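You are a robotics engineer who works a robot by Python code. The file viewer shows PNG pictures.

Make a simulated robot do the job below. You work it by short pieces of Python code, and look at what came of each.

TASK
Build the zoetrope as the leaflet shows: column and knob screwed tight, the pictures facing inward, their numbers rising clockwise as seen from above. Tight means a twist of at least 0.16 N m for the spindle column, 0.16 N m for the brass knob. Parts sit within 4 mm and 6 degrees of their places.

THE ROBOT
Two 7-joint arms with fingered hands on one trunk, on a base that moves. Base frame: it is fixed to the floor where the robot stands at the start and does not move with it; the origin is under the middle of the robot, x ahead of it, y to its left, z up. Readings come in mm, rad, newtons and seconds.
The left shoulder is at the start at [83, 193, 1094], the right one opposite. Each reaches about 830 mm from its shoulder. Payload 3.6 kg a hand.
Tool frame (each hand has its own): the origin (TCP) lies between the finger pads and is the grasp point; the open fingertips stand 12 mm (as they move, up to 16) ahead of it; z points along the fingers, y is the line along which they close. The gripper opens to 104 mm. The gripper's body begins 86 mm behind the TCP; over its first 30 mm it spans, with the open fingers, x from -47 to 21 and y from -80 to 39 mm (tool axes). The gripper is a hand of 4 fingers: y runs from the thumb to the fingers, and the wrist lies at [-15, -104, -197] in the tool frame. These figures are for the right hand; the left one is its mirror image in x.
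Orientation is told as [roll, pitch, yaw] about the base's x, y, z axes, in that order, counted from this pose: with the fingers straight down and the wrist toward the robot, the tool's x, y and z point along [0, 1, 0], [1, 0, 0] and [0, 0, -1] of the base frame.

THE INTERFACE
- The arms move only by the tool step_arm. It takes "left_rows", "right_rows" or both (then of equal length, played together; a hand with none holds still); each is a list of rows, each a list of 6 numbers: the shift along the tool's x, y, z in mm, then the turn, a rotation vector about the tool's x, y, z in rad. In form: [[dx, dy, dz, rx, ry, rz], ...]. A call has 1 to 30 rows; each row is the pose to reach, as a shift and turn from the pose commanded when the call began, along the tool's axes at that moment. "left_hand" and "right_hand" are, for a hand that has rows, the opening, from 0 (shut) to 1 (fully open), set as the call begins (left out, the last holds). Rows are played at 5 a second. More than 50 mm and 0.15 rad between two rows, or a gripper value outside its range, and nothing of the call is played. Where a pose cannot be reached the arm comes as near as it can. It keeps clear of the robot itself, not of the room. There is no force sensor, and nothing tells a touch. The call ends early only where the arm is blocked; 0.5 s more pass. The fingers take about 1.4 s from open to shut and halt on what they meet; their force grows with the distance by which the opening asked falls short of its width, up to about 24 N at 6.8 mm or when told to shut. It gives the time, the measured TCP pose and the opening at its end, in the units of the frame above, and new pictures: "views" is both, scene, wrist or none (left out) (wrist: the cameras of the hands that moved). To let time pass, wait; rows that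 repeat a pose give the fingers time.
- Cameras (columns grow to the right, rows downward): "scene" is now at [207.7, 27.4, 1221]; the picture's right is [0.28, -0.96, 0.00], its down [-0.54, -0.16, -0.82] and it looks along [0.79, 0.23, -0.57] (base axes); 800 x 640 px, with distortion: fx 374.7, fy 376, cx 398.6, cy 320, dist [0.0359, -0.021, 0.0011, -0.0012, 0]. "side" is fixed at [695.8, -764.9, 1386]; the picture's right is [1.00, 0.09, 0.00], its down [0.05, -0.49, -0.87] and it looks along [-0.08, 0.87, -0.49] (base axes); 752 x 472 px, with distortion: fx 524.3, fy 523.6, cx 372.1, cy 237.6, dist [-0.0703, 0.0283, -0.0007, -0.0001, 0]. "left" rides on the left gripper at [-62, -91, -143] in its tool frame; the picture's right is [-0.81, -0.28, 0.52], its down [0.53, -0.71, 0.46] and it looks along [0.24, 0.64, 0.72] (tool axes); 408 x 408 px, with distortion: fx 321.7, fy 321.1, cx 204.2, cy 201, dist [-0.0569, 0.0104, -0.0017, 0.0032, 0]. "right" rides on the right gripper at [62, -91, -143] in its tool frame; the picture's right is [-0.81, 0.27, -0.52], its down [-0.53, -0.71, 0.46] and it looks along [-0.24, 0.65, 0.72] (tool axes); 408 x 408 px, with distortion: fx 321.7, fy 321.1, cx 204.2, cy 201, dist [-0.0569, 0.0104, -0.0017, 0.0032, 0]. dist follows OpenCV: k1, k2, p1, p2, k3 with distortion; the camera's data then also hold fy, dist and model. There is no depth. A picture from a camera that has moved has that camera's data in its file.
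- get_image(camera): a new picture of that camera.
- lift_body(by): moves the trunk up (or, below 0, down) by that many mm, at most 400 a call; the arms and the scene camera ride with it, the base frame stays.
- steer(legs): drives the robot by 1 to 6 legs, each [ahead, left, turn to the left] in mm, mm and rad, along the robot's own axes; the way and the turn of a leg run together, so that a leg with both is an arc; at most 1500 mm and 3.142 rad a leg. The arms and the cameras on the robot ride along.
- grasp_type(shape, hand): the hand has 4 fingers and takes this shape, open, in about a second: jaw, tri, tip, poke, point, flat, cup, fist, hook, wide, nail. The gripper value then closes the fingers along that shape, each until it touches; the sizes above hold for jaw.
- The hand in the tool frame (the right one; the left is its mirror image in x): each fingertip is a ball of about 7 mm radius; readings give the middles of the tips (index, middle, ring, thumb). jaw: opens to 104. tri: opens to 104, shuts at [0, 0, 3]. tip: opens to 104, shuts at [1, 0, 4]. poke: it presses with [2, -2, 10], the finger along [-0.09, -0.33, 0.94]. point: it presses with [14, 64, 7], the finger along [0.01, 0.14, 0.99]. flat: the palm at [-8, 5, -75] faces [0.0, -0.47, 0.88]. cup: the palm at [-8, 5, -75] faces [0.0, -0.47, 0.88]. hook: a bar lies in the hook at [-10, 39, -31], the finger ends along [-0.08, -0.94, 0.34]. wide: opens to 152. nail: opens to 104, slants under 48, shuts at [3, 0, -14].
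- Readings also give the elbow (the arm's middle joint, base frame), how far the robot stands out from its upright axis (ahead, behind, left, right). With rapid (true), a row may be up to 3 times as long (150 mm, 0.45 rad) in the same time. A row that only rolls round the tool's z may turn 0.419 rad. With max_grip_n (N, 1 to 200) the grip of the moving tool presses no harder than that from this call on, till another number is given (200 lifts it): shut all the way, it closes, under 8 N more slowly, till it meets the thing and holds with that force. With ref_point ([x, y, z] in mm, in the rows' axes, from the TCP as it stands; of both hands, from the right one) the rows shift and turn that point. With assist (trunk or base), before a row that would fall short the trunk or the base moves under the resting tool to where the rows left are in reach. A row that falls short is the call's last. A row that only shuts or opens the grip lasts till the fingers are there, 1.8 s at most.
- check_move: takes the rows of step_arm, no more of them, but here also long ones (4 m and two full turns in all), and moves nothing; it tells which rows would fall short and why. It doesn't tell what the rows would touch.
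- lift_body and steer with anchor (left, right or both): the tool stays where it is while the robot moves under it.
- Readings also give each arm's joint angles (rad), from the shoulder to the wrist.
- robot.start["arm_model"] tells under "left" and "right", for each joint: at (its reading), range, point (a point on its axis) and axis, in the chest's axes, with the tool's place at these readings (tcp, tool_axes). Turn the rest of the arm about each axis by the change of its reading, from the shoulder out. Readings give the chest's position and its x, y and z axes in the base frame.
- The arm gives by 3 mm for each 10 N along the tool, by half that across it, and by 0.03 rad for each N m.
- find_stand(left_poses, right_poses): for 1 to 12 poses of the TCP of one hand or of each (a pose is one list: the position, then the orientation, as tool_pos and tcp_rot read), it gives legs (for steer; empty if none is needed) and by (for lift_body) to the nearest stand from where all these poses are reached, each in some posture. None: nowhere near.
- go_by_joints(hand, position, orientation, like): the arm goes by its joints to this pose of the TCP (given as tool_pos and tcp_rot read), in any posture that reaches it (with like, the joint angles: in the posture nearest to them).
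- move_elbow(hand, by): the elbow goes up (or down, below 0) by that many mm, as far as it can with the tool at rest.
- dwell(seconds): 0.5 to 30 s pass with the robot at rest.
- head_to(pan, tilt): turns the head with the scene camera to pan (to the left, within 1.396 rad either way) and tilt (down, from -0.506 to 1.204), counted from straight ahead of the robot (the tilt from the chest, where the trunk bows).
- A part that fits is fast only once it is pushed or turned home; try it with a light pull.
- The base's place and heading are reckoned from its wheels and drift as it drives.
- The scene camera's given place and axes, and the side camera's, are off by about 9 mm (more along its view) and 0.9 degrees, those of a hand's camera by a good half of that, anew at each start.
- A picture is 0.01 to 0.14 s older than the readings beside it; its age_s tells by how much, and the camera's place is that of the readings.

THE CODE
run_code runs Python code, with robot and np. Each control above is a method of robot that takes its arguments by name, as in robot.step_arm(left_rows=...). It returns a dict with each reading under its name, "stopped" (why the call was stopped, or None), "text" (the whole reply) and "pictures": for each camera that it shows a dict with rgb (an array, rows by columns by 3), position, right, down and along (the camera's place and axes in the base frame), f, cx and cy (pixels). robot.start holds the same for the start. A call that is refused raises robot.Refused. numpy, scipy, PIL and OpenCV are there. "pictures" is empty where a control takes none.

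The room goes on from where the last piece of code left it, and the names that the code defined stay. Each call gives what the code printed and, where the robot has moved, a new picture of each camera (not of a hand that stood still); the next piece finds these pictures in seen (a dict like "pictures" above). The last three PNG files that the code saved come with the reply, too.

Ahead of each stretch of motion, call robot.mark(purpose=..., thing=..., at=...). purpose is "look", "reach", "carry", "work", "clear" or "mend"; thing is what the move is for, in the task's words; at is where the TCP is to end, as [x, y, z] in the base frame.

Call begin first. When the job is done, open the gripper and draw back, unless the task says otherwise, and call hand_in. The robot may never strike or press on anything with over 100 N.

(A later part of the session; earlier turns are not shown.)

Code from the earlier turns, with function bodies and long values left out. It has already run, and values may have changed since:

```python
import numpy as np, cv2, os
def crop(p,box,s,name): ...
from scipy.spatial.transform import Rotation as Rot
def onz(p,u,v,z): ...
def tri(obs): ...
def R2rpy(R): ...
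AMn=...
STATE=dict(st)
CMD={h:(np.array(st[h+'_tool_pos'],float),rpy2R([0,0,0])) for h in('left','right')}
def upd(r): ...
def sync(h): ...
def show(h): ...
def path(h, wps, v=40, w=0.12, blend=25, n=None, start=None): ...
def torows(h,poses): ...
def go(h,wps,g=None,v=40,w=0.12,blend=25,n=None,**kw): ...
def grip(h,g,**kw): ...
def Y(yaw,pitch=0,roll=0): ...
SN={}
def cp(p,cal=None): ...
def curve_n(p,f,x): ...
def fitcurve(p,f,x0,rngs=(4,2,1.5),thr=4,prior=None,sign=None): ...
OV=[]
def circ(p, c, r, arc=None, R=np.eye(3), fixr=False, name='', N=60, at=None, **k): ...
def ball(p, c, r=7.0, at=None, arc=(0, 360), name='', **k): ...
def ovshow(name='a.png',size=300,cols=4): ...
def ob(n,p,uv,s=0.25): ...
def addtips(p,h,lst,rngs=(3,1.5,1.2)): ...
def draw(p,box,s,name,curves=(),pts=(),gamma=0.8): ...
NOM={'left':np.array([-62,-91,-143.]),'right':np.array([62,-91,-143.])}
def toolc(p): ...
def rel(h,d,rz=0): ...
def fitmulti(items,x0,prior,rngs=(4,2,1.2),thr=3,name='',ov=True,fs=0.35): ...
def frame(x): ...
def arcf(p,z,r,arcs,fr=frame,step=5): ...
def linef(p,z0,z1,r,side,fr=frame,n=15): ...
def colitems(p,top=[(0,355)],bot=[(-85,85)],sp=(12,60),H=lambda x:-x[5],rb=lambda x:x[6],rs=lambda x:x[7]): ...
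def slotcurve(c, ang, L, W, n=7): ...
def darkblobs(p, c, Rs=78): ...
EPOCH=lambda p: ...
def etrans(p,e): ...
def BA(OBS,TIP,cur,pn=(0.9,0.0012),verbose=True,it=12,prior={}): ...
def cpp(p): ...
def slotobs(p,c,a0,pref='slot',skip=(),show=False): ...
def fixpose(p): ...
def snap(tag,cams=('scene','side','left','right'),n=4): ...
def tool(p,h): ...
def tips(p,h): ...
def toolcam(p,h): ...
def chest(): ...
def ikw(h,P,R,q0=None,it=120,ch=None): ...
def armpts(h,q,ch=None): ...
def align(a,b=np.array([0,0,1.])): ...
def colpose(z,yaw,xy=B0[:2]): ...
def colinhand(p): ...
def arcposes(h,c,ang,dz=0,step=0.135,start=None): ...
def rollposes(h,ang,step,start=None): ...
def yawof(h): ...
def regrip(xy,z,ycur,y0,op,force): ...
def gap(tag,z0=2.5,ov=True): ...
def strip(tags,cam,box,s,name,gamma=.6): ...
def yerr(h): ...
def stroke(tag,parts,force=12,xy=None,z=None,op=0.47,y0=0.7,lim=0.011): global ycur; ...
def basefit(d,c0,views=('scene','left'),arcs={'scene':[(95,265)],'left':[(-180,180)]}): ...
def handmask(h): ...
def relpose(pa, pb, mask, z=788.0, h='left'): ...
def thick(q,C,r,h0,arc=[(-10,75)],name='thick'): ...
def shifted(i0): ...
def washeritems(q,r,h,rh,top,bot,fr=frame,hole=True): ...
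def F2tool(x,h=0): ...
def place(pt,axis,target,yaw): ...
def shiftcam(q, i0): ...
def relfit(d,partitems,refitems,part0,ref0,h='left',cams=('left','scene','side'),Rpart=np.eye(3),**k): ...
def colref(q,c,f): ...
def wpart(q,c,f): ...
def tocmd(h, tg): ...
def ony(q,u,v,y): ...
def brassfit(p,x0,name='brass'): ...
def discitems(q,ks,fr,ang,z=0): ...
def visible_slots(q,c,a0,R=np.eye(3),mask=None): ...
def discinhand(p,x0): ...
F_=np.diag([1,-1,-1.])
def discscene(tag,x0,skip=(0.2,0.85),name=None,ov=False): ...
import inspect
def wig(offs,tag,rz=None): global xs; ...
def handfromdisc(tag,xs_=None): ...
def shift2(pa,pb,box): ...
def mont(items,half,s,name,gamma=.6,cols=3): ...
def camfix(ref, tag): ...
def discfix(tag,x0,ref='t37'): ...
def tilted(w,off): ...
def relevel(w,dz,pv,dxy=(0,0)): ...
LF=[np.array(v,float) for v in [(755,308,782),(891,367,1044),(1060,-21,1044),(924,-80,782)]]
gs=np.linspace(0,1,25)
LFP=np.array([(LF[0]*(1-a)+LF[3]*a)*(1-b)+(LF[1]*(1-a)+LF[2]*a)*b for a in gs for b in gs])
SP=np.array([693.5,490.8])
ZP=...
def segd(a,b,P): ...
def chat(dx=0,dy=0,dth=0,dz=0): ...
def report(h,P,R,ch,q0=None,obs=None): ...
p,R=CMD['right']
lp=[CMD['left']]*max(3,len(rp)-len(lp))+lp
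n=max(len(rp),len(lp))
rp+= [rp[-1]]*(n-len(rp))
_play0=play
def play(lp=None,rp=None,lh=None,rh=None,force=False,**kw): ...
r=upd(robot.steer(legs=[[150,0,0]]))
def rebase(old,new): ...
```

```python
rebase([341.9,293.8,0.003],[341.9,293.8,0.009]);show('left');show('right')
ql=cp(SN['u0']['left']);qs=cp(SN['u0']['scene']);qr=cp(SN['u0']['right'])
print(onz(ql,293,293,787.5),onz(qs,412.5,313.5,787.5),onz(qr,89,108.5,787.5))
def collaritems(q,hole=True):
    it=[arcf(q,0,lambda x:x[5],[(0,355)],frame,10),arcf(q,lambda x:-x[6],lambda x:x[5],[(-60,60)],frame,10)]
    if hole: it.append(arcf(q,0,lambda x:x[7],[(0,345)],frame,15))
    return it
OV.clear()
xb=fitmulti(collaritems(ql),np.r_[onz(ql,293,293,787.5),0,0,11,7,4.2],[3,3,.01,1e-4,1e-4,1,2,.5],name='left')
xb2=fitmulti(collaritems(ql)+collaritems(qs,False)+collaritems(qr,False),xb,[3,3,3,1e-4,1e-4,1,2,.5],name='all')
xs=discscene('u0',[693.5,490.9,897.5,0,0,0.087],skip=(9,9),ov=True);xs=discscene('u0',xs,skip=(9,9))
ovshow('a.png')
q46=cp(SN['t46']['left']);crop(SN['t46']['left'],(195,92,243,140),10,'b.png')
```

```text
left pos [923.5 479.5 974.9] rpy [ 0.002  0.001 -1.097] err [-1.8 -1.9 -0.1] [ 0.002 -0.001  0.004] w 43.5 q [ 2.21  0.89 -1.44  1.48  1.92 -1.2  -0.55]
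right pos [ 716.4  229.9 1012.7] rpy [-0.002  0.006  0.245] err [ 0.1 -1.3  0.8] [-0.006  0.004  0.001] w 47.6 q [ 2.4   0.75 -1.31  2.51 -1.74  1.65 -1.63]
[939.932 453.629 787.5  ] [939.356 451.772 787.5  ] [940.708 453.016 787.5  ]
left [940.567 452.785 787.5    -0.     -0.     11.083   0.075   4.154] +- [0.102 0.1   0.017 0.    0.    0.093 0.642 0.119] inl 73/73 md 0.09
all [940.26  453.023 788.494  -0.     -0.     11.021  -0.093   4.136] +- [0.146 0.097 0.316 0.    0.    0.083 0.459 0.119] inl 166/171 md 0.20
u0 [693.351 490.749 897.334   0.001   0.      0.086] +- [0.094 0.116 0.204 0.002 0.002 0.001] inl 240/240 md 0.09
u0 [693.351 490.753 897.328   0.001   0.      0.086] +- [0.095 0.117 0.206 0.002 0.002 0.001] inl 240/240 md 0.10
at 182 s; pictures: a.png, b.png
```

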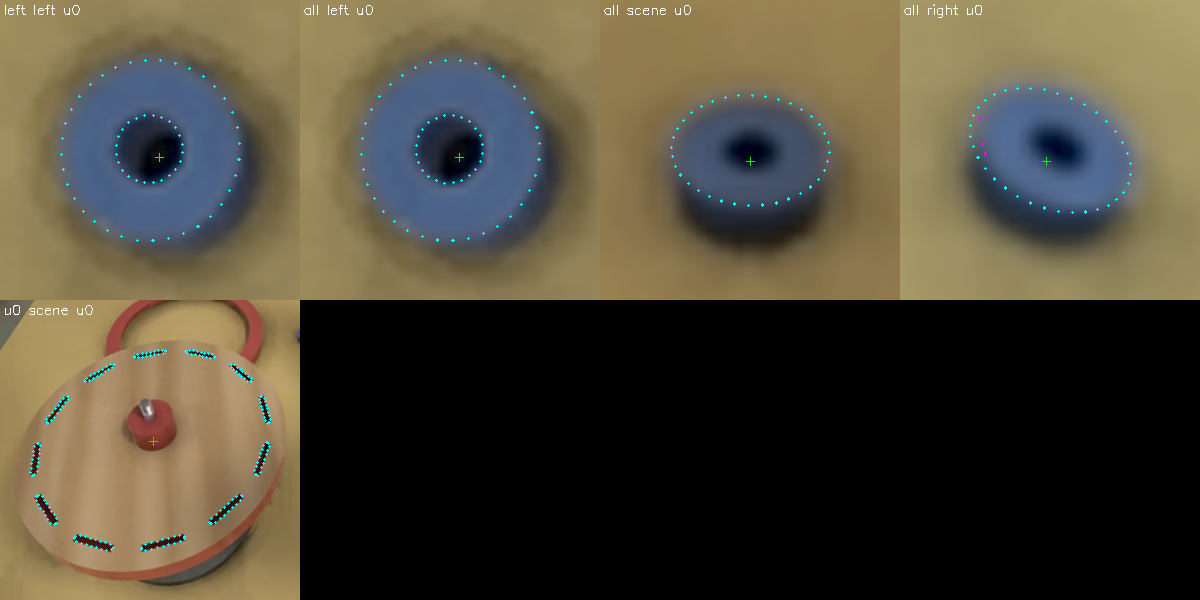

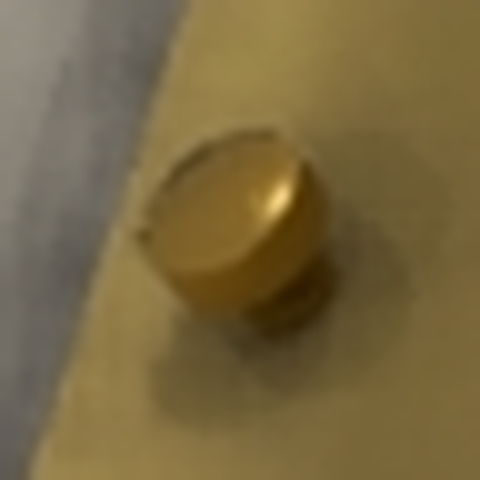

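```python
for t_ in ['t17','t18','t19','t20','t21','t22','t23','t24','t25','t26','t27','t28','t29','t30']:
    if t_ in SN and 'left' in SN[t_]:
        st=SN[t_]['left']['st'];print(t_,st['left_shape'],st['left_tool_pos'],st['left_tcp_rot'],st['left_width'],st['left_fingertips'],SN[t_]['left']['cmd']['left'][0].round(1))
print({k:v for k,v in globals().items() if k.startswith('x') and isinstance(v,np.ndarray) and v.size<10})
tt=[t_ for t_ in ['t25','t26','t27','t28','t29','t30'] if t_ in SN and 'left' in SN[t_]]
strip(tt[:4],'left',(130,150,300,350),2.3,'a.png')
```

```text
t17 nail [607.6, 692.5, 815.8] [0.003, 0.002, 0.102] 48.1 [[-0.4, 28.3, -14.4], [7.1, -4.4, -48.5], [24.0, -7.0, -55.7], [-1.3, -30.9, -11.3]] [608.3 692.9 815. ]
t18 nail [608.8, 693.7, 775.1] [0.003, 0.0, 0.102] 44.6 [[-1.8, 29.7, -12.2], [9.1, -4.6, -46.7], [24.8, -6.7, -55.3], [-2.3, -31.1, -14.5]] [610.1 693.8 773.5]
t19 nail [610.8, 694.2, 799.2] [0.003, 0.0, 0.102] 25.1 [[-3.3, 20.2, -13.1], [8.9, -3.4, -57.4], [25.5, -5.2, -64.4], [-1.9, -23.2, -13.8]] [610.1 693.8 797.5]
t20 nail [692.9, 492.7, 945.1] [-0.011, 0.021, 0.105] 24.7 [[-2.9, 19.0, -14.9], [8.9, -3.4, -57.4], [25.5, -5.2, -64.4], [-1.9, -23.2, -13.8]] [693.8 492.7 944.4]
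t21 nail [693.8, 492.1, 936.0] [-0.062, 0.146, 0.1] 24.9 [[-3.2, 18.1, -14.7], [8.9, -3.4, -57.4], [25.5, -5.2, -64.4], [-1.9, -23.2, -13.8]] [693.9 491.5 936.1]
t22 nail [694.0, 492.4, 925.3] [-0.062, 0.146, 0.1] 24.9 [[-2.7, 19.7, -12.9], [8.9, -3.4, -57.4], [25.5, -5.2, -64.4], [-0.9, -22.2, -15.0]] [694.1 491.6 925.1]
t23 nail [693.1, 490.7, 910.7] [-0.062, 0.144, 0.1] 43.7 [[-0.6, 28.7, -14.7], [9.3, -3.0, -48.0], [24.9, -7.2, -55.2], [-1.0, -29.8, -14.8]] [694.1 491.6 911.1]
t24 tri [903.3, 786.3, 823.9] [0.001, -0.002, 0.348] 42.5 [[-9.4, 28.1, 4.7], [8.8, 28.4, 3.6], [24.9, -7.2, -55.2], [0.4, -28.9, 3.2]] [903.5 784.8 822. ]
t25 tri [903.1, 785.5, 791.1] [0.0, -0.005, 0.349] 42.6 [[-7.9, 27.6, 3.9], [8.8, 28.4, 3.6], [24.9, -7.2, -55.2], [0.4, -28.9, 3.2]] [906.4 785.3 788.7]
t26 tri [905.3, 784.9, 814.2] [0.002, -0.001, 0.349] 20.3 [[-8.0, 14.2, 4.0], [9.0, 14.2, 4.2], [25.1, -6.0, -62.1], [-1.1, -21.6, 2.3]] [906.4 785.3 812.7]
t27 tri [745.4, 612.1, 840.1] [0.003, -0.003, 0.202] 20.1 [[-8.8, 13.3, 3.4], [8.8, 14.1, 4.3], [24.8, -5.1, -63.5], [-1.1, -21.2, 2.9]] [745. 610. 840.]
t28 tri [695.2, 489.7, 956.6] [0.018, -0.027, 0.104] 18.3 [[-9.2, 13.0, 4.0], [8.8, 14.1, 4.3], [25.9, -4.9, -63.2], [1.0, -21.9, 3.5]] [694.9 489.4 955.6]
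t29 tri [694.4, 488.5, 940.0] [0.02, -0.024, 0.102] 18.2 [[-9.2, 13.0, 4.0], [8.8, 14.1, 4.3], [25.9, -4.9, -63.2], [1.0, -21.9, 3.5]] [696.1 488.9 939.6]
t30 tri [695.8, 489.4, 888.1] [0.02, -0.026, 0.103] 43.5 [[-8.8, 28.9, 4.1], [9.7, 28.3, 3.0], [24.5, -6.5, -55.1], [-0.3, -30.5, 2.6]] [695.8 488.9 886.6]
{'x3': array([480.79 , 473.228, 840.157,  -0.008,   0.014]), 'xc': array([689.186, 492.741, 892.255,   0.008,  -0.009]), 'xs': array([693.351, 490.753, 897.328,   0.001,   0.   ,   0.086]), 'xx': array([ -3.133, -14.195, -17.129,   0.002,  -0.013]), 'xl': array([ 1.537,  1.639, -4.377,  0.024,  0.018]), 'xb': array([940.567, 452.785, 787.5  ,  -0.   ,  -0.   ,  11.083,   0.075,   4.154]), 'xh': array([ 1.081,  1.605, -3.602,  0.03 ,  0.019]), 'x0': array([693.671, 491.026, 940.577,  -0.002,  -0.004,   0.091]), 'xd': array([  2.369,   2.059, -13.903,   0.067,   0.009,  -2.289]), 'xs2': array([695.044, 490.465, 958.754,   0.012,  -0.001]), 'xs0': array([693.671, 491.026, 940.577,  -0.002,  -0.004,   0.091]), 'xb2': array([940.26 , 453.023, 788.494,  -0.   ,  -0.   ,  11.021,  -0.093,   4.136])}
at 182 s; pictures: a.png
```

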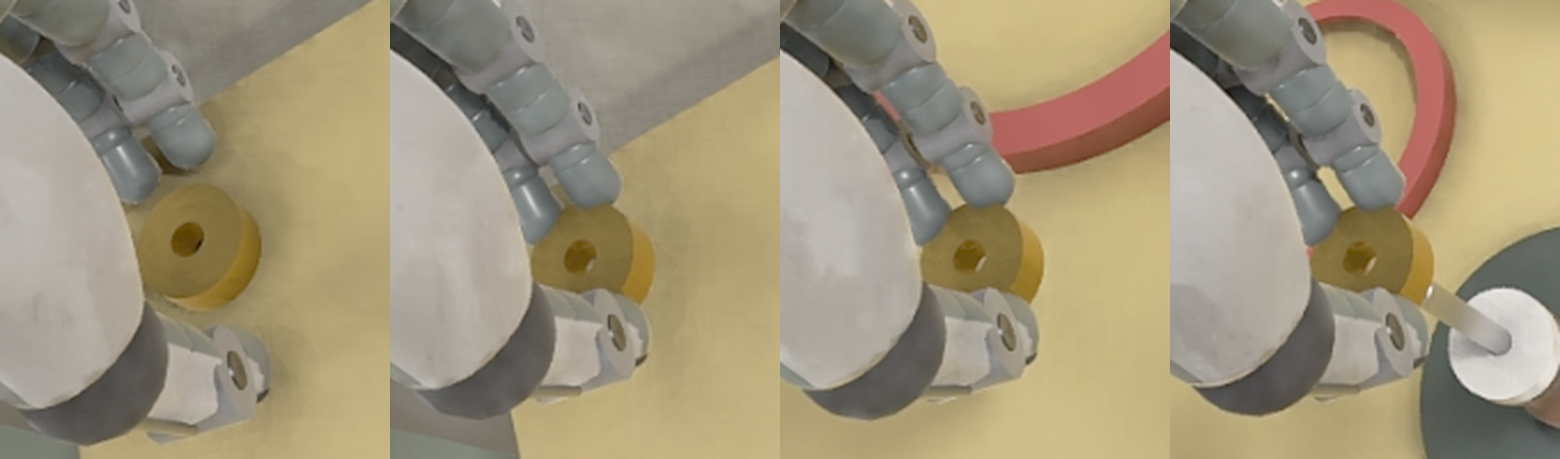

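```python
upd(robot.grasp_type(shape='nail',hand='left'))
R=Y(-1.3);Cc=np.array([940.3,453.0,0]);off=R@np.array([-2.5,-1.0,0]);off[2]=0
tg=Cc-off+np.array([0,0,808.])
go('left',[(tg+np.array([0,0,40.]),R),(tg,R)],g=0.32,v=36,blend=20)
snap('u1');print(STATE['left_fingertips'])
ql=cp(SN['u1']['left']);xb=fitmulti(collaritems(ql)[::2],np.r_[940.3,453,788,0,0,11.05,8,4.15],[3,3,.01,1e-4,1e-4,.3,.1,.1],name='left');ovshow('a.png',400)
```

```text
left pos [942.3 451.9 807.8] rpy [ 0.004  0.002 -1.297] err [-0.7 -0.8 -0.2] [ 0.003 -0.003  0.003] w 34.0 q [ 1.89  0.73 -1.44  1.26  1.92 -1.04 -0.95]
[[-2.4, 23.3, -14.2], [9.1, -3.5, -49.0], [25.6, -7.1, -56.5], [-1.4, -25.4, -14.7]]
left [940.722 452.87  788.     -0.      0.     11.072   8.      4.251] +- [0.08  0.069 0.017 0.    0.    0.076 0.167 0.07 ] inl 53/60 md 0.10
at 184 s; pictures: scene, left, side, a.png
```

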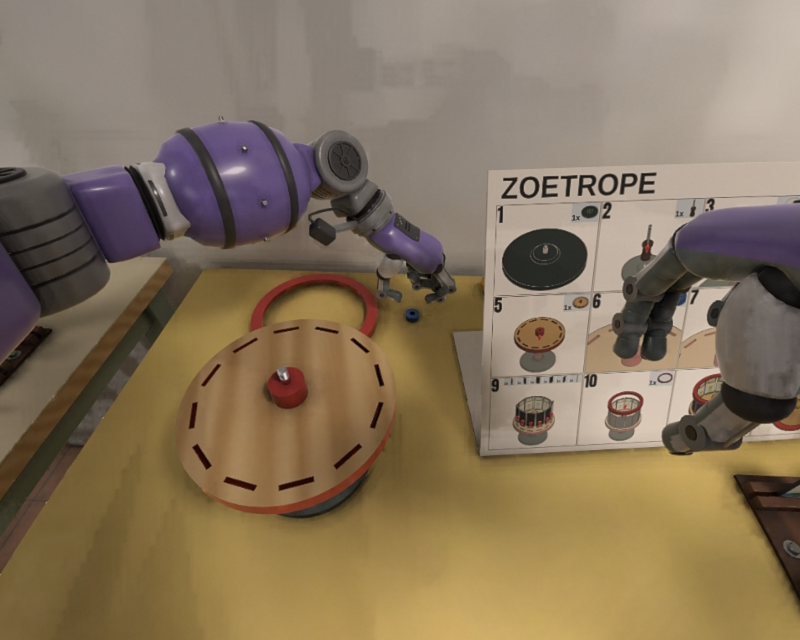

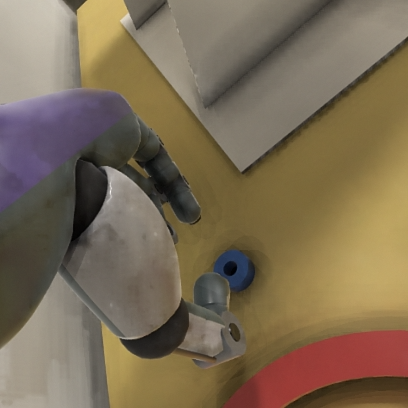

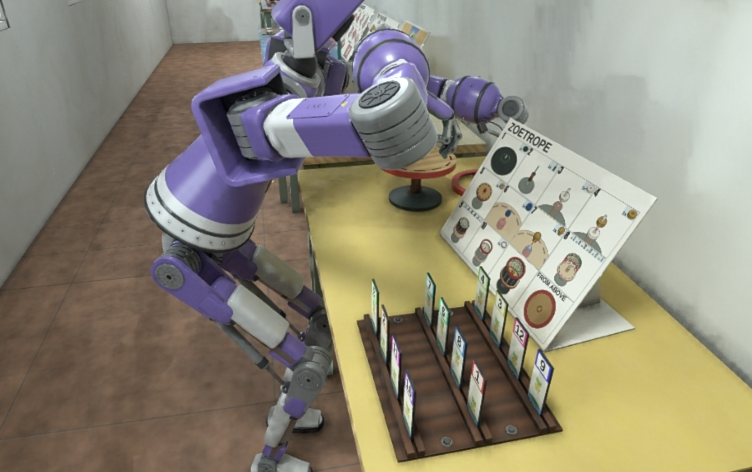

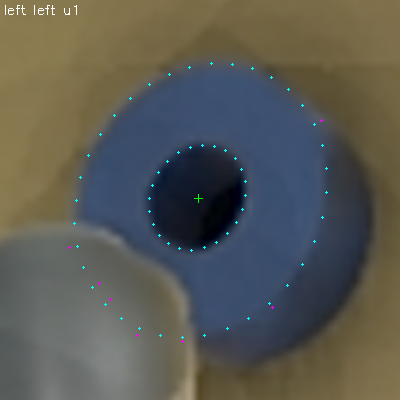

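```python
xb=fitmulti(collaritems(ql),np.r_[xb[:6],8.2,4.25],[3,3,.01,1e-4,1e-4,.3,2,.1],rngs=(1.5,1.2),name='left',ov=False)
p,R=rel('left',[1.0,-0.2,0]);p[2]=774.0
go('left',[(p,R)],n=4)
snap('u2',('left',))
grip('left',0,max_grip_n=5);print(STATE['left_fingertips'])
w0=STATE['left_width']
robot.mark(purpose='carry',thing='blue collar',at=[694,491,912])
play(lp=[CMD['left']]+[(p+np.array([0,0,8.*k]),R) for k in(1,2,3)]);print(STATE['left_fingertips'])
snap('u3',('left','scene'));strip(['u2','u3'],'left',(120,130,280,320),4,'a.png')
```

```text
left [940.727 452.874 788.     -0.      0.     11.078   8.957   4.253] +- [0.076 0.066 0.017 0.    0.    0.073 0.288 0.065] inl 66/73 md 0.10
left pos [942.6 451.2 773.4] rpy [ 0.004  0.002 -1.297] err [-1.3 -2.  -0.6] [ 0.003 -0.003  0.003] w 33.6 q [ 1.84  0.7  -1.47  1.21  1.93 -0.99 -1.  ]
left pos [942.7 451.4 773.4] rpy [ 0.004  0.002 -1.297] err [-1.2 -1.8 -0.6] [ 0.003 -0.003  0.003] w 16.0 q [ 1.84  0.71 -1.47  1.21  1.93 -0.99 -1.  ]
[[-3.2, 13.8, -12.5], [9.2, -4.8, -49.3], [24.8, -6.8, -58.0], [-3.4, -16.6, -15.9]]
left pos [942.8 450.2 798. ] rpy [ 0.004  0.002 -1.297] err [-1.1 -3.   0. ] [ 0.003 -0.003  0.003] w 14.9 q [ 1.88  0.72 -1.46  1.24  1.92 -1.02 -0.96]
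[[-3.0, 14.8, -12.5], [8.3, -2.4, -56.2], [24.8, -5.0, -63.9], [-3.4, -15.7, -15.4]]
at 189 s; pictures: scene, left, side, a.png
```

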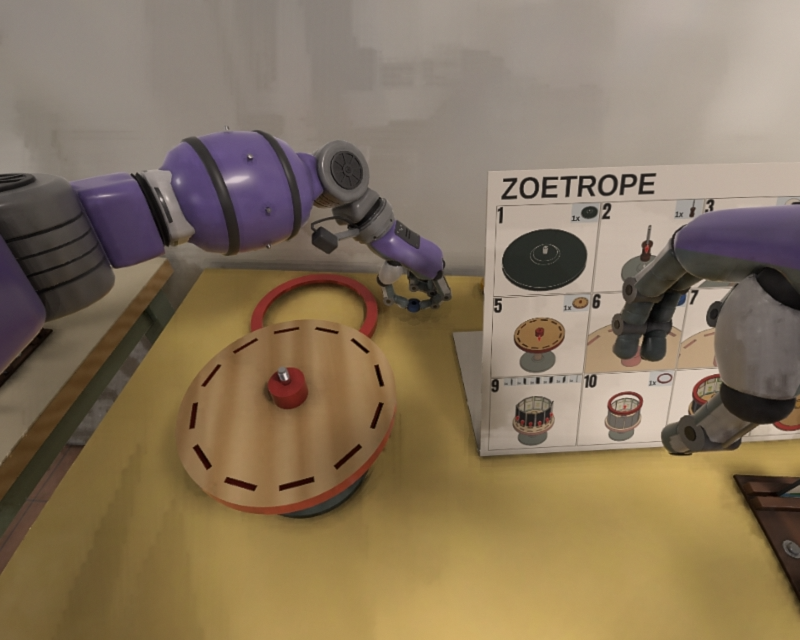

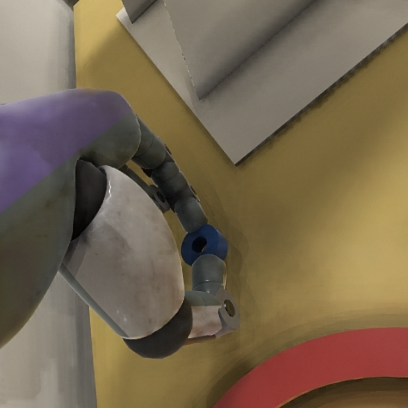

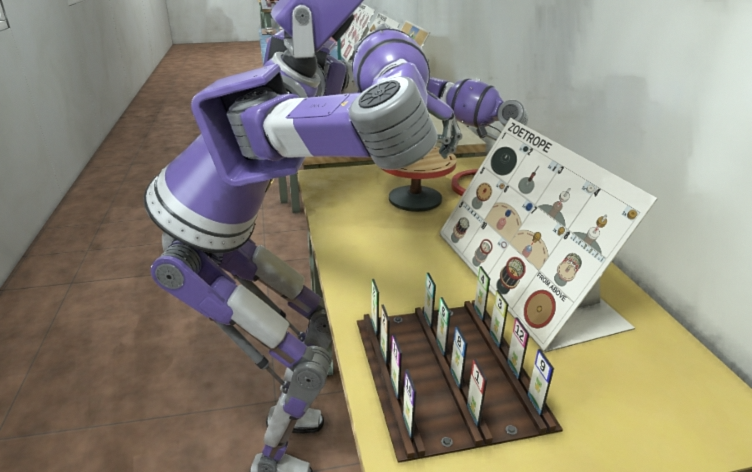

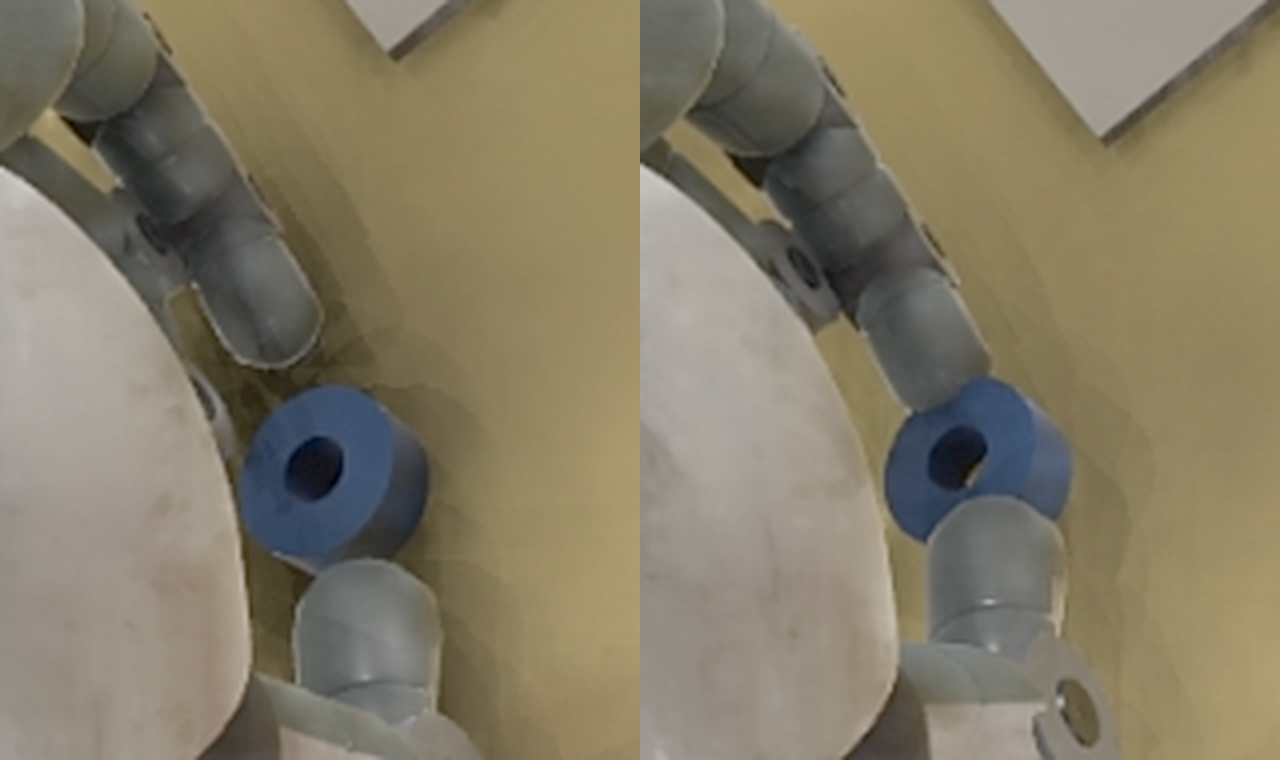

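```python
q2=toolcam(SN['u2']['left'],'left');P_,R_=tool(SN['u2']['left'],'left');c0=F_@R_.T@(np.array([940.7,452.9,788])-P_);print(c0)
def citems(q,top,bot,sides=()):
    it=[arcf(q,0,lambda x:x[5],top,frame,8),arcf(q,lambda x:-x[6],lambda x:x[5],bot,frame,8),arcf(q,0,lambda x:x[7],[(0,345)],frame,15)]
    for s_ in sides: it.append(linef(q,-1,-7,lambda x:x[5],s_,frame,6))
    return it
OV.clear()
x2=fitmulti(citems(q2,[(0,355)],[(-20,85)],(1,)),np.r_[c0,0,0,11.05,8.5,4.25],[3,3,.01,1e-3,1e-3,.3,2,.1],rngs=(3,1.5,1.2),name='table')
q3=toolcam(SN['u3']['left'],'left')
c1=onz(q3,199.3,244.2,c0[2]);print(c1)
x3=fitmulti(citems(q3,[(15,120),(200,310)],[(20,85)],(1,)),np.r_[c1,0,0,x2[5:]],[3,3,3,.2,.2,1e-3,1e-3,1e-3],rngs=(4,2.5,1.5,1.2),name='hand')
ovshow('a.png',500)
```

```text
[-1.311  2.18  14.601]
table [-1.742  1.819 14.601  0.     0.    11.059  8.949  4.246] +- [0.061 0.06  0.017 0.002 0.002 0.055 0.2   0.063] inl 79/89 md 0.10
[-2.819  0.899 14.601]
hand [-2.022 -0.26  13.37   0.04   0.007 11.059  8.949  4.246] +- [0.276 0.463 0.665 0.026 0.014 0.002 0.002 0.002] inl 58/67 md 0.15
at 189 s; pictures: a.png
```

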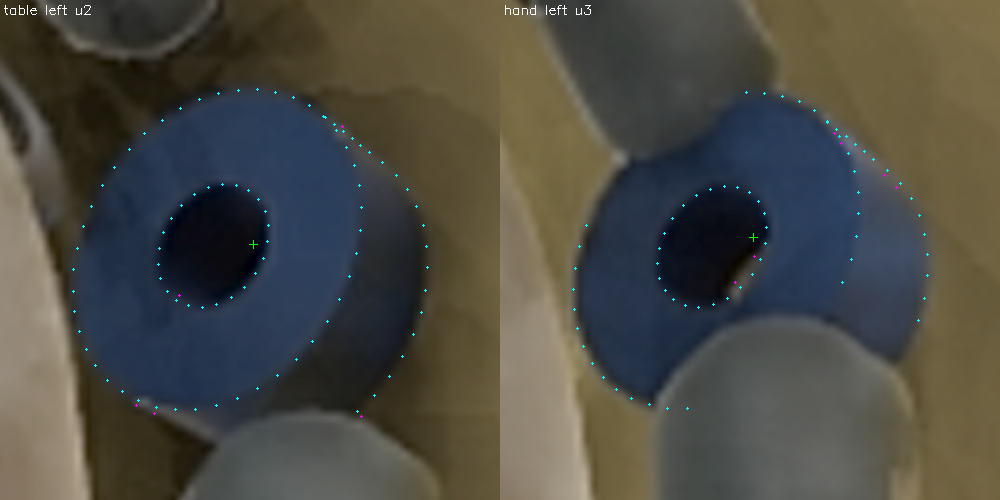

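```python
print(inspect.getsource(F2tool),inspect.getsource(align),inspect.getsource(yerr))
xcol=np.array([-2.15,-0.05,13.8,0.05,0.007])
c,Rf=frame(xcol);pb=F_@(c-Rf[:,2]*8.9);axb=F_@Rf[:,2]
print(pb,axb)
tg=place(pb,axb,[693.4,490.75,940.],-1.5);print(tg[0],R2rpy(tg[1]),tg[1]@axb)
```

```text
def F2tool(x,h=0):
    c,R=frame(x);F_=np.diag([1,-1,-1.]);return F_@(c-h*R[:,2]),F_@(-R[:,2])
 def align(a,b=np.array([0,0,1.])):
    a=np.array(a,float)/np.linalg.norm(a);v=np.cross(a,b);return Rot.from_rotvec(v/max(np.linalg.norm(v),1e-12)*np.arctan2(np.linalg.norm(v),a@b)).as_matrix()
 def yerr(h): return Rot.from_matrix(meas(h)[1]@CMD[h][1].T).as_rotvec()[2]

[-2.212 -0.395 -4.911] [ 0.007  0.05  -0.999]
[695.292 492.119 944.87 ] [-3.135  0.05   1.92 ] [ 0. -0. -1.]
at 189 s; pictures: none, as the robot has not moved
```

```python
pb,axb=F2tool(xcol,8.9);tg=place(pb,axb,[693.4,490.75,940.],-1.5);tg=(tg[0]+np.array([0.8,1.5,0]),tg[1]);print(tg[0],R2rpy(tg[1]))
R=CMD['left'][1]
go('left',[((935,456,865),R),((860,470,950),Y(-1.38)),((tg[0][0]+12,tg[0][1]-1,958),tg[1]),tg],v=34,blend=28)
snap('u4');print(STATE['left_fingertips'])
```

```text
[696.486 491.771 935.13 ] [ 0.007 -0.05  -1.5  ]
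left pos [694.4 488.8 933.8] rpy [ 0.006 -0.05  -1.499] err [-2.1 -3.  -1.3] [-0.     0.001  0.001] w 14.8 q [ 1.97  1.46 -1.29  2.28  2.09 -1.13 -0.78]
[[-3.0, 14.8, -12.5], [8.3, -2.4, -56.2], [24.8, -5.0, -63.9], [-3.4, -15.7, -15.4]]
at 192 s; pictures: scene, left, side
```

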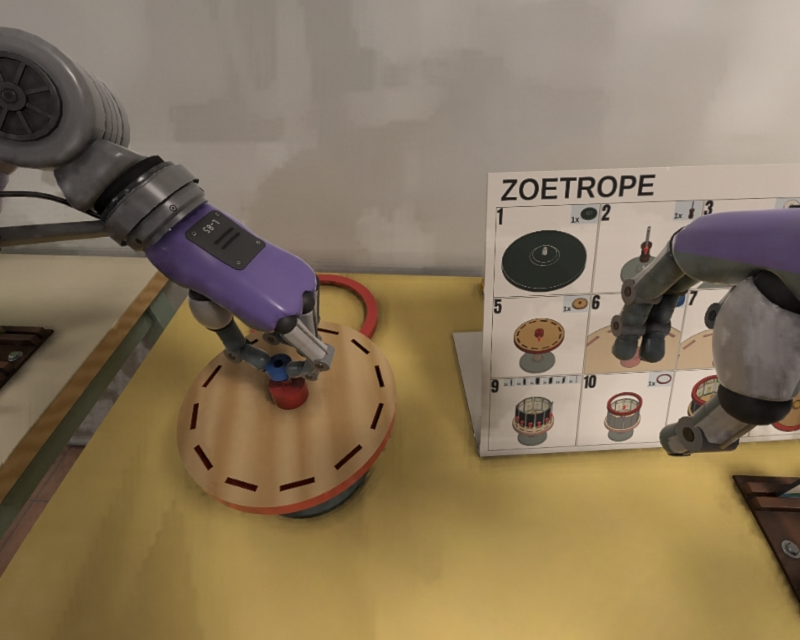

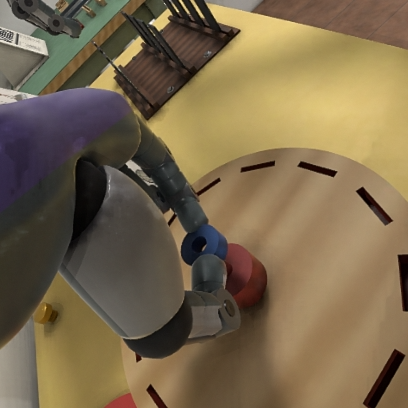

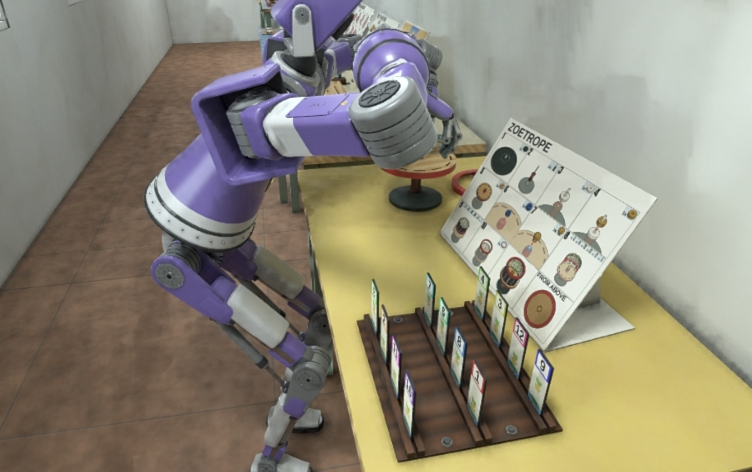

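```python
def movecam(q,x,c):
    # camera as seen from a world in which the thing (fitted at x: shift, rotvec about c) is put back at its nominal place
    Rr=Rot.from_rotvec(x[3:6]).inv();q2=dict(q);q2['position']=Rr.apply(np.array(q['position'])-c-x[:3])+c
    for k in('right','down','along'): q2[k]=Rr.apply(q[k])
    return q2
def ondisc(p,xs_,mask=None,ks=None,hub=None,name='reg',ov=True):
    q=cp(p);c=np.array(xs_[:3]);ks=visible_slots(q,c,xs_[5],np.eye(3),mask) if ks is None else ks
    fr=lambda x:(c+x[:3],Rot.from_rotvec(x[3:6]).as_matrix())
    its=discitems(q,ks,fr,lambda x:xs_[5])
    if hub: its.append(arcf(q,20,16,hub,fr,6))
    x=fitmulti(its,np.zeros(6),[2,2,2,.006,.006,.03],name=name+str(ks),rngs=(5,2.5,1.2),ov=ov);return movecam(q,x,c)
OV.clear()
XS=np.array([693.35,490.75,897.35,0,0,0.086])
qs=ondisc(SN['u4']['scene'],XS,ks=[1,3,4,5,6,7,8,9,10,11][1:]);ql=ondisc(SN['u4']['left'],XS,handmask('left'))
c0,res=tri([(qs,279,363.5),(ql,199.3,244.2)]);print(c0,res)
dims=[11.06,8.9,4.25]
xw=fitmulti(citems(ql,[(15,120),(200,310)],[(20,85)],(1,))+citems(qs,[(-50,50),(130,230)],[(-40,40)]),np.r_[c0,0,0,dims],[3,3,3,.1,.1,1e-3,1e-3,1e-3],rngs=(2.5,1.5,1.2),name='collar')
c,Rf=frame(xw);print('bottom',c-8.9*Rf[:,2]-np.r_[XS[:2],933.8])
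ovshow('a.png',450)
```

```text
reg[3, 4, 5, 6, 7, 8, 9, 10, 11] [-0.091 -0.011 -0.016  0.001  0.     0.   ] +- [0.099 0.124 0.213 0.002 0.002 0.001] inl 180/180 md 0.10
reg[6, 7, 8] [1.084 0.535 0.746 0.001 0.003 0.   ] +- [0.235 0.503 1.226 0.009 0.008 0.004] inl 60/60 md 0.11
[690.784 489.223 947.106] [array([-0.2,  0.4]), array([-0.7,  0.1])]
collar [690.477 489.711 947.939  -0.013   0.013  11.06    8.9     4.25 ] +- [0.106 0.111 0.142 0.019 0.014 0.002 0.002 0.002] inl 101/128 md 0.22
bottom [-2.986 -1.155  5.24 ]
at 192 s; pictures: a.png
```

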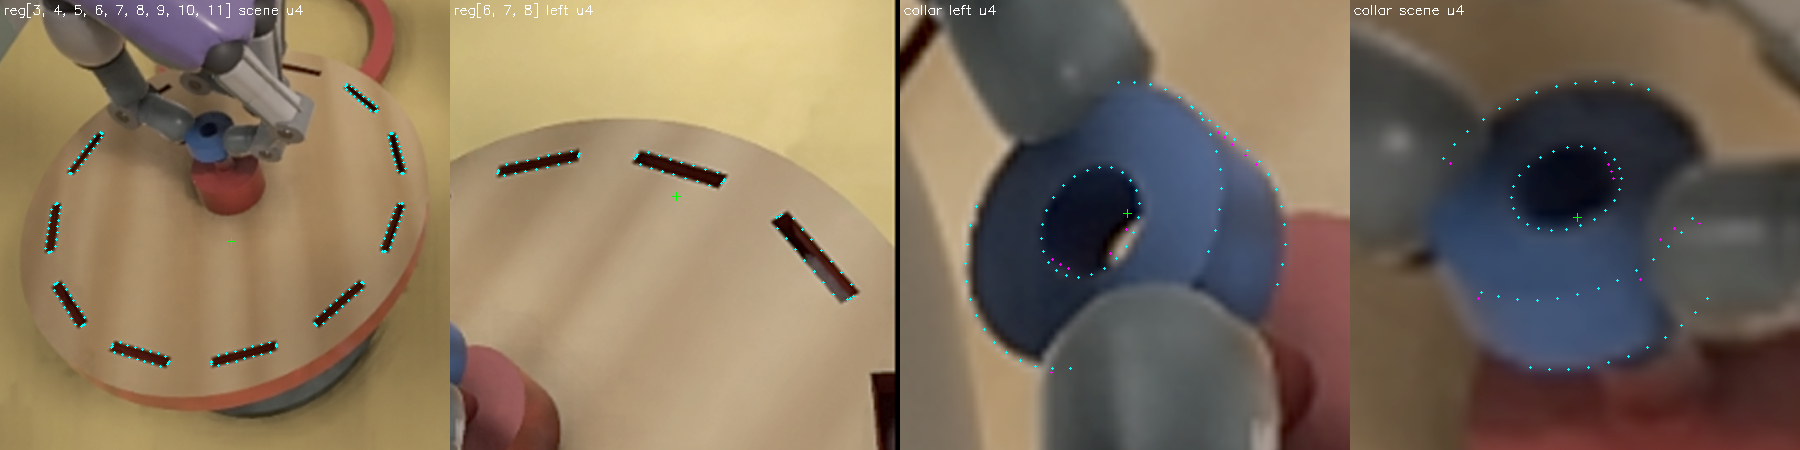

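```python
def ondisc(p,xs_,mask=None,ks=None,hub=None,hubb=None,rim=None,name='reg',ov=True):
    q=cp(p);c=np.array(xs_[:3]);ks=visible_slots(q,c,xs_[5],np.eye(3),mask) if ks is None else ks
    fr=lambda x:(c+x[:3],Rot.from_rotvec(x[3:6]).as_matrix())
    its=discitems(q,ks,fr,lambda x:xs_[5])
    if hub: its.append(arcf(q,20,16,hub,fr,5))
    if hubb: its.append(arcf(q,0,16,hubb,fr,5))
    if rim: its.append(arcf(q,0,100,rim,fr,3))
    x=fitmulti(its,np.zeros(6),[2,2,2,.006,.006,.03],name=name+str(ks),rngs=(5,2.5,1.2),ov=ov);return movecam(q,x,c)
OV.clear()
# hub and rim sizes from the clean scene picture
q0=ondisc(SN['u0']['scene'],XS,ov=False)
xh_=fitmulti([arcf(q0,lambda x:x[5],lambda x:x[6],[(-150,150)]),arcf(q0,0,lambda x:x[6],[(-70,70)]),arcf(q0,0,lambda x:x[7],[(0,357)],step=3)],np.r_[XS[:5],20,16,100],[.1,.1,.1,1e-3,1e-3,1,1,2],rngs=(2,1.2),name='hub')
ql=ondisc(SN['u4']['left'],XS,handmask('left'),hub=[(20,130)],hubb=[(10,80)])
xw=fitmulti(citems(ql,[(15,120),(200,310)],[(20,85)],(1,))+citems(qs,[(-50,50),(150,230)],[(-40,40)]),xw,[3,3,3,.1,.1,1e-3,1e-3,1e-3],rngs=(2.5,1.5,1.2),name='collar',ov=False)
c,Rf=frame(xw);d=c-8.9*Rf[:,2]-np.r_[XS[:2],933.8];print('bottom',d)
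ovshow('a.png',600)
```

```text
reg[0, 1, 2, 3, 4, 5, 6, 7, 8, 9, 10, 11] [-0.001  0.001 -0.022  0.001  0.    -0.   ] +- [0.094 0.116 0.204 0.002 0.002 0.001] inl 240/240 md 0.09
hub [693.345 490.724 897.332  -0.     -0.001  19.925  15.879  97.954] +- [0.086 0.091 0.143 0.001 0.002 0.185 0.065 0.084] inl 200/210 md 0.09
reg[6, 7, 8] [ 1.061  0.565  1.075  0.003 -0.002  0.001] +- [0.1   0.294 0.461 0.003 0.004 0.002] inl 95/98 md 0.10
collar [690.682 489.834 947.696  -0.014   0.016  11.06    8.9     4.25 ] +- [0.104 0.109 0.138 0.019 0.015 0.002 0.002 0.002] inl 100/126 md 0.23
bottom [-2.811 -1.042  4.998]
at 192 s; pictures: a.png
```

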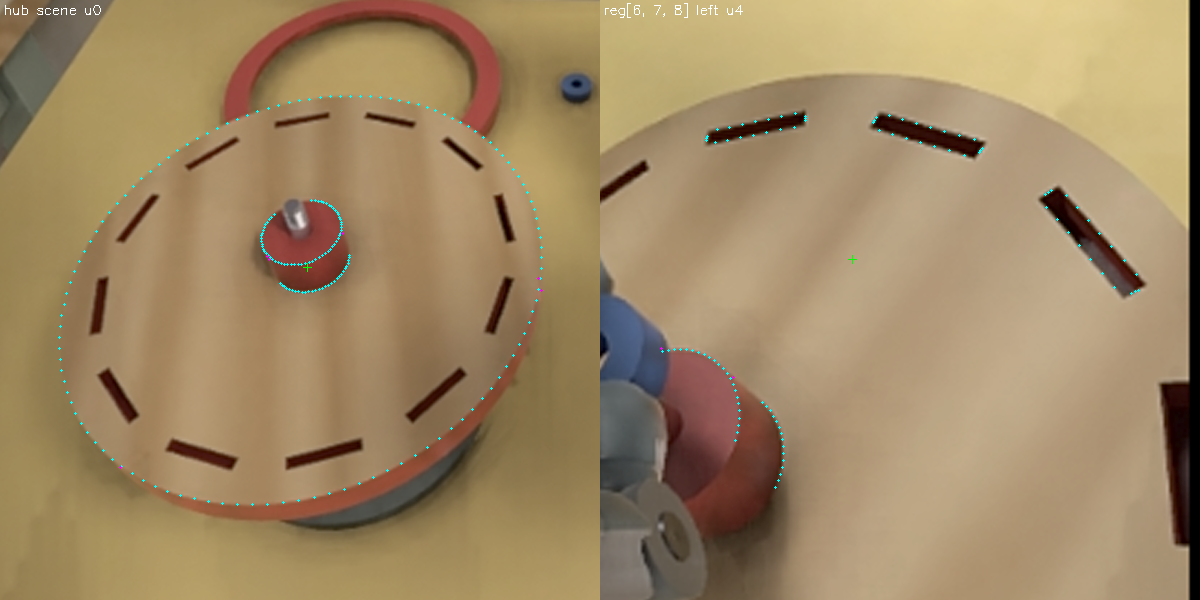

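```python
def collarpos(tag,x0,hub=[(20,130)]):
    qs=ondisc(SN[tag]['scene'],XS,ks=[3,4,5,6,7,8,9,10,11],ov=False);ql=ondisc(SN[tag]['left'],XS,handmask('left'),hub=hub,hubb=[(10,80)],ov=False)
    x=fitmulti(citems(ql,[(15,120),(200,310)],[(20,85)],(1,))+citems(qs,[(-50,50),(150,230)],[(-40,40)]),x0,[3,3,3,.1,.1,1e-3,1e-3,1e-3],rngs=(3.5,2,1.2),name='collar')
    c,Rf=frame(x);d=c-8.9*Rf[:,2]-np.r_[XS[:2],933.8];print('bottom',d);ovshow('a.png',450);return x,d
p,R=CMD['left'];mv=np.array([2.95,1.1,-3.3]);go('left',[(p+mv,R)],n=2);snap('u5',('scene','left'))
xw,d=collarpos('u5',xw+np.r_[mv,np.zeros(5)])
```

```text
left pos [697.9 491.8 930.5] rpy [ 0.006 -0.05  -1.499] err [-1.5 -1.1 -1.3] [-0.     0.001  0.001] w 14.8 q [ 1.96  1.46 -1.3   2.26  2.09 -1.13 -0.79]
reg[3, 4, 5, 6, 7, 8, 9, 10, 11] [-0.103  0.045 -0.013  0.001  0.     0.   ] +- [0.1   0.125 0.214 0.002 0.002 0.001] inl 180/180 md 0.10
reg[6, 7, 8] [-0.045  1.629  0.217  0.002 -0.001  0.   ] +- [0.087 0.291 0.44  0.003 0.003 0.002] inl 94/98 md 0.09
collar [695.207 491.742 945.276  -0.031   0.021  11.06    8.9     4.25 ] +- [0.108 0.113 0.143 0.022 0.014 0.002 0.002 0.002] inl 91/126 md 0.25
bottom [1.667 0.717 2.582]
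at 192 s; pictures: scene, left, side, a.png
```

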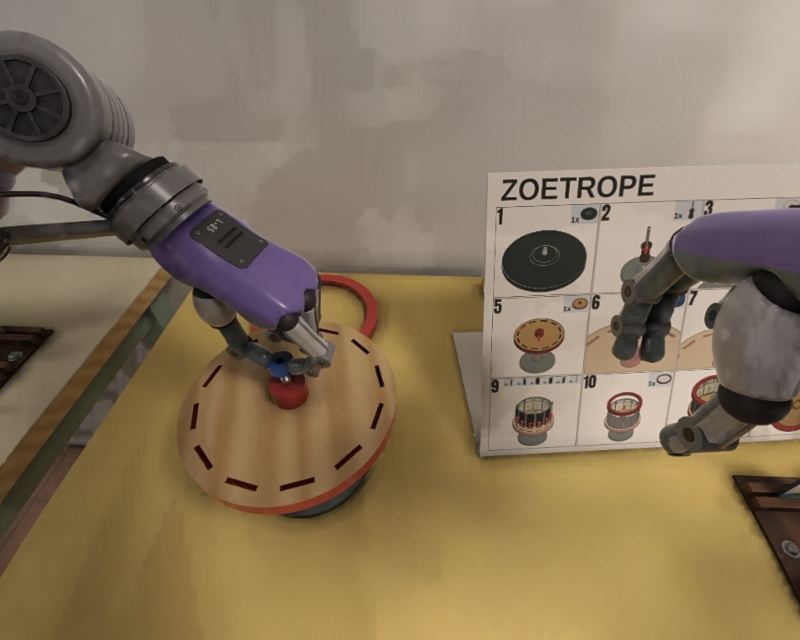

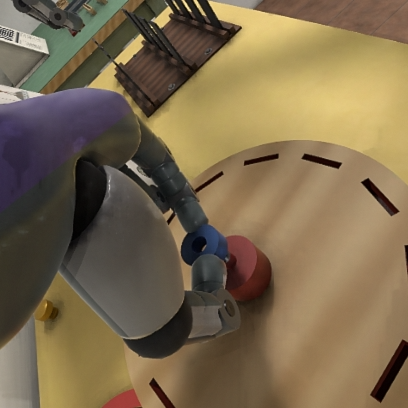

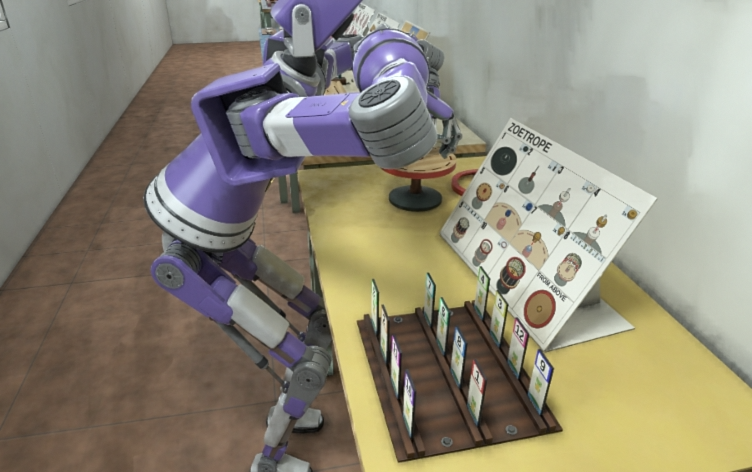

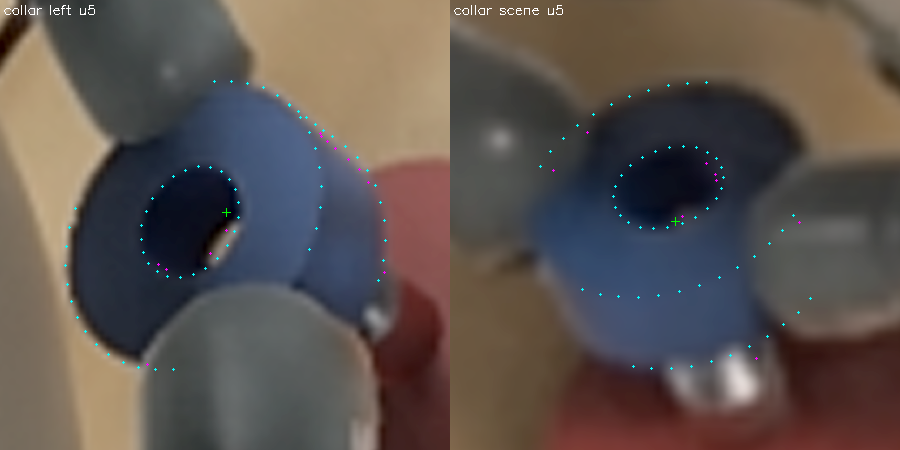

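```python
p,R=CMD['left'];mv=np.array([-1.35,-0.55,-1.8]);go('left',[(p+mv,R)],n=2);snap('u6',('scene','left'))
xw,d=collarpos('u6',xw+np.r_[mv,np.zeros(5)])
```

```text
left pos [696.5 490.4 928.9] rpy [ 0.006 -0.05  -1.499] err [-1.6 -1.9 -1.1] [-0.     0.001  0.001] w 14.8 q [ 1.96  1.46 -1.3   2.27  2.08 -1.13 -0.79]
reg[3, 4, 5, 6, 7, 8, 9, 10, 11] [-0.015 -0.002  0.185  0.001  0.     0.   ] +- [0.101 0.124 0.214 0.002 0.002 0.001] inl 180/180 md 0.10
reg[6, 7, 8] [-0.111  0.907  0.191  0.002 -0.     0.   ] +- [0.087 0.284 0.43  0.003 0.003 0.002] inl 96/98 md 0.09
collar [693.983 490.928 943.657   0.014   0.012  11.06    8.9     4.25 ] +- [0.101 0.133 0.156 0.021 0.014 0.002 0.002 0.002] inl 98/126 md 0.21
bottom [0.524 0.302 0.959]
at 193 s; pictures: scene, side, a.png
```

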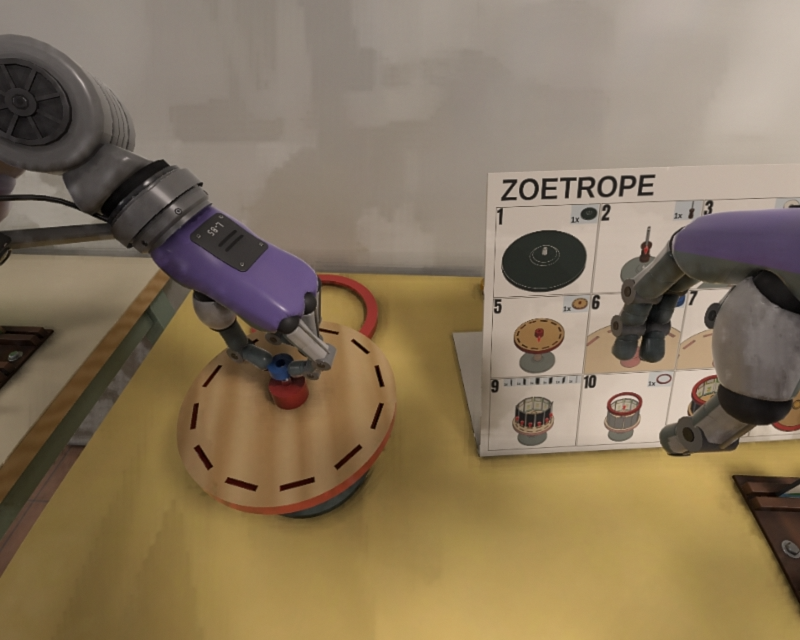

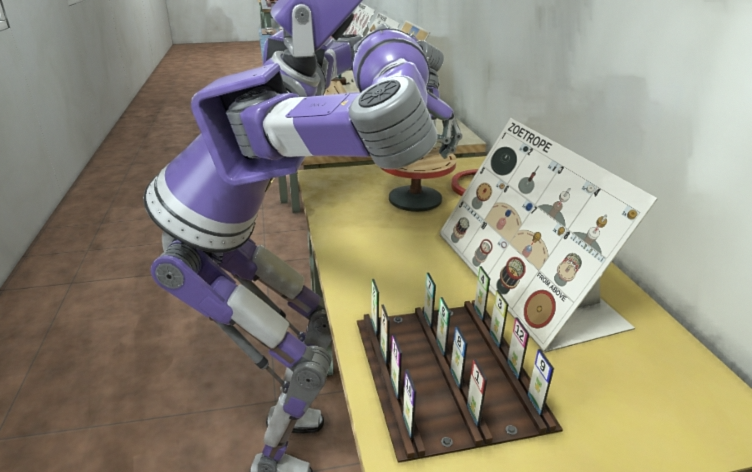

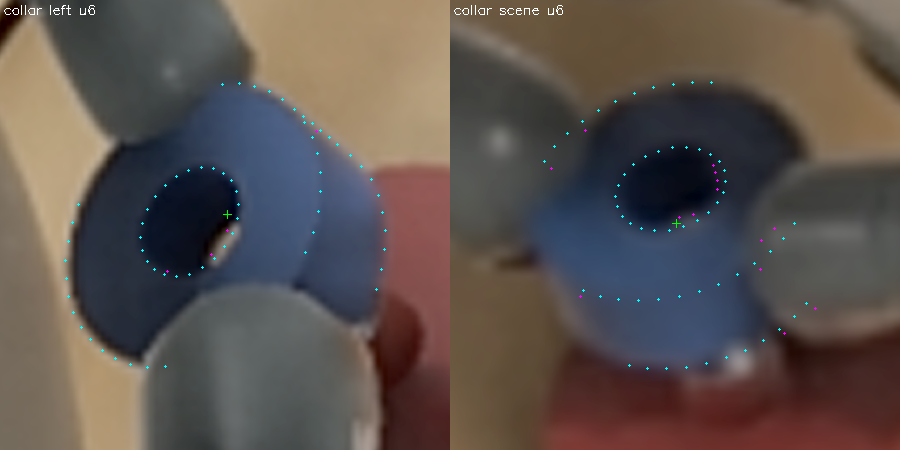

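```python
p,R=CMD['left'];mv=np.array([-0.5,-0.3,-4.0]);play(lp=[(p+np.array([-.5,-.3,-0.3]),R),(p+np.array([-.5,-.3,-2.]),R),(p+mv,R)]);snap('u7',('scene','left'))
xw,d=collarpos('u7',xw+np.r_[mv,np.zeros(5)],hub=[(40,130)]);strip(['u6','u7'],'left',(160,200,280,320),5,'b.png')
```

```text
left pos [696.1 489.  925.4] rpy [ 0.006 -0.05  -1.499] err [-1.5 -3.  -0.6] [-0.     0.001  0.001] w 15.1 q [ 1.95  1.46 -1.3   2.27  2.08 -1.12 -0.79]
reg[3, 4, 5, 6, 7, 8, 9, 10, 11] [-0.053  0.083  0.013  0.001 -0.    -0.   ] +- [0.1   0.125 0.216 0.002 0.002 0.001] inl 180/180 md 0.09
reg[6, 7, 8] [ 0.297 -0.054  0.885  0.002 -0.001  0.001] +- [0.091 0.279 0.415 0.003 0.003 0.002] inl 91/94 md 0.10
collar [693.225 490.665 939.34    0.002  -0.001  11.06    8.9     4.25 ] +- [0.096 0.126 0.146 0.019 0.013 0.002 0.002 0.002] inl 96/126 md 0.19
bottom [-0.114 -0.071 -3.36 ]
at 194 s; pictures: scene, left, side, a.png, b.png
```

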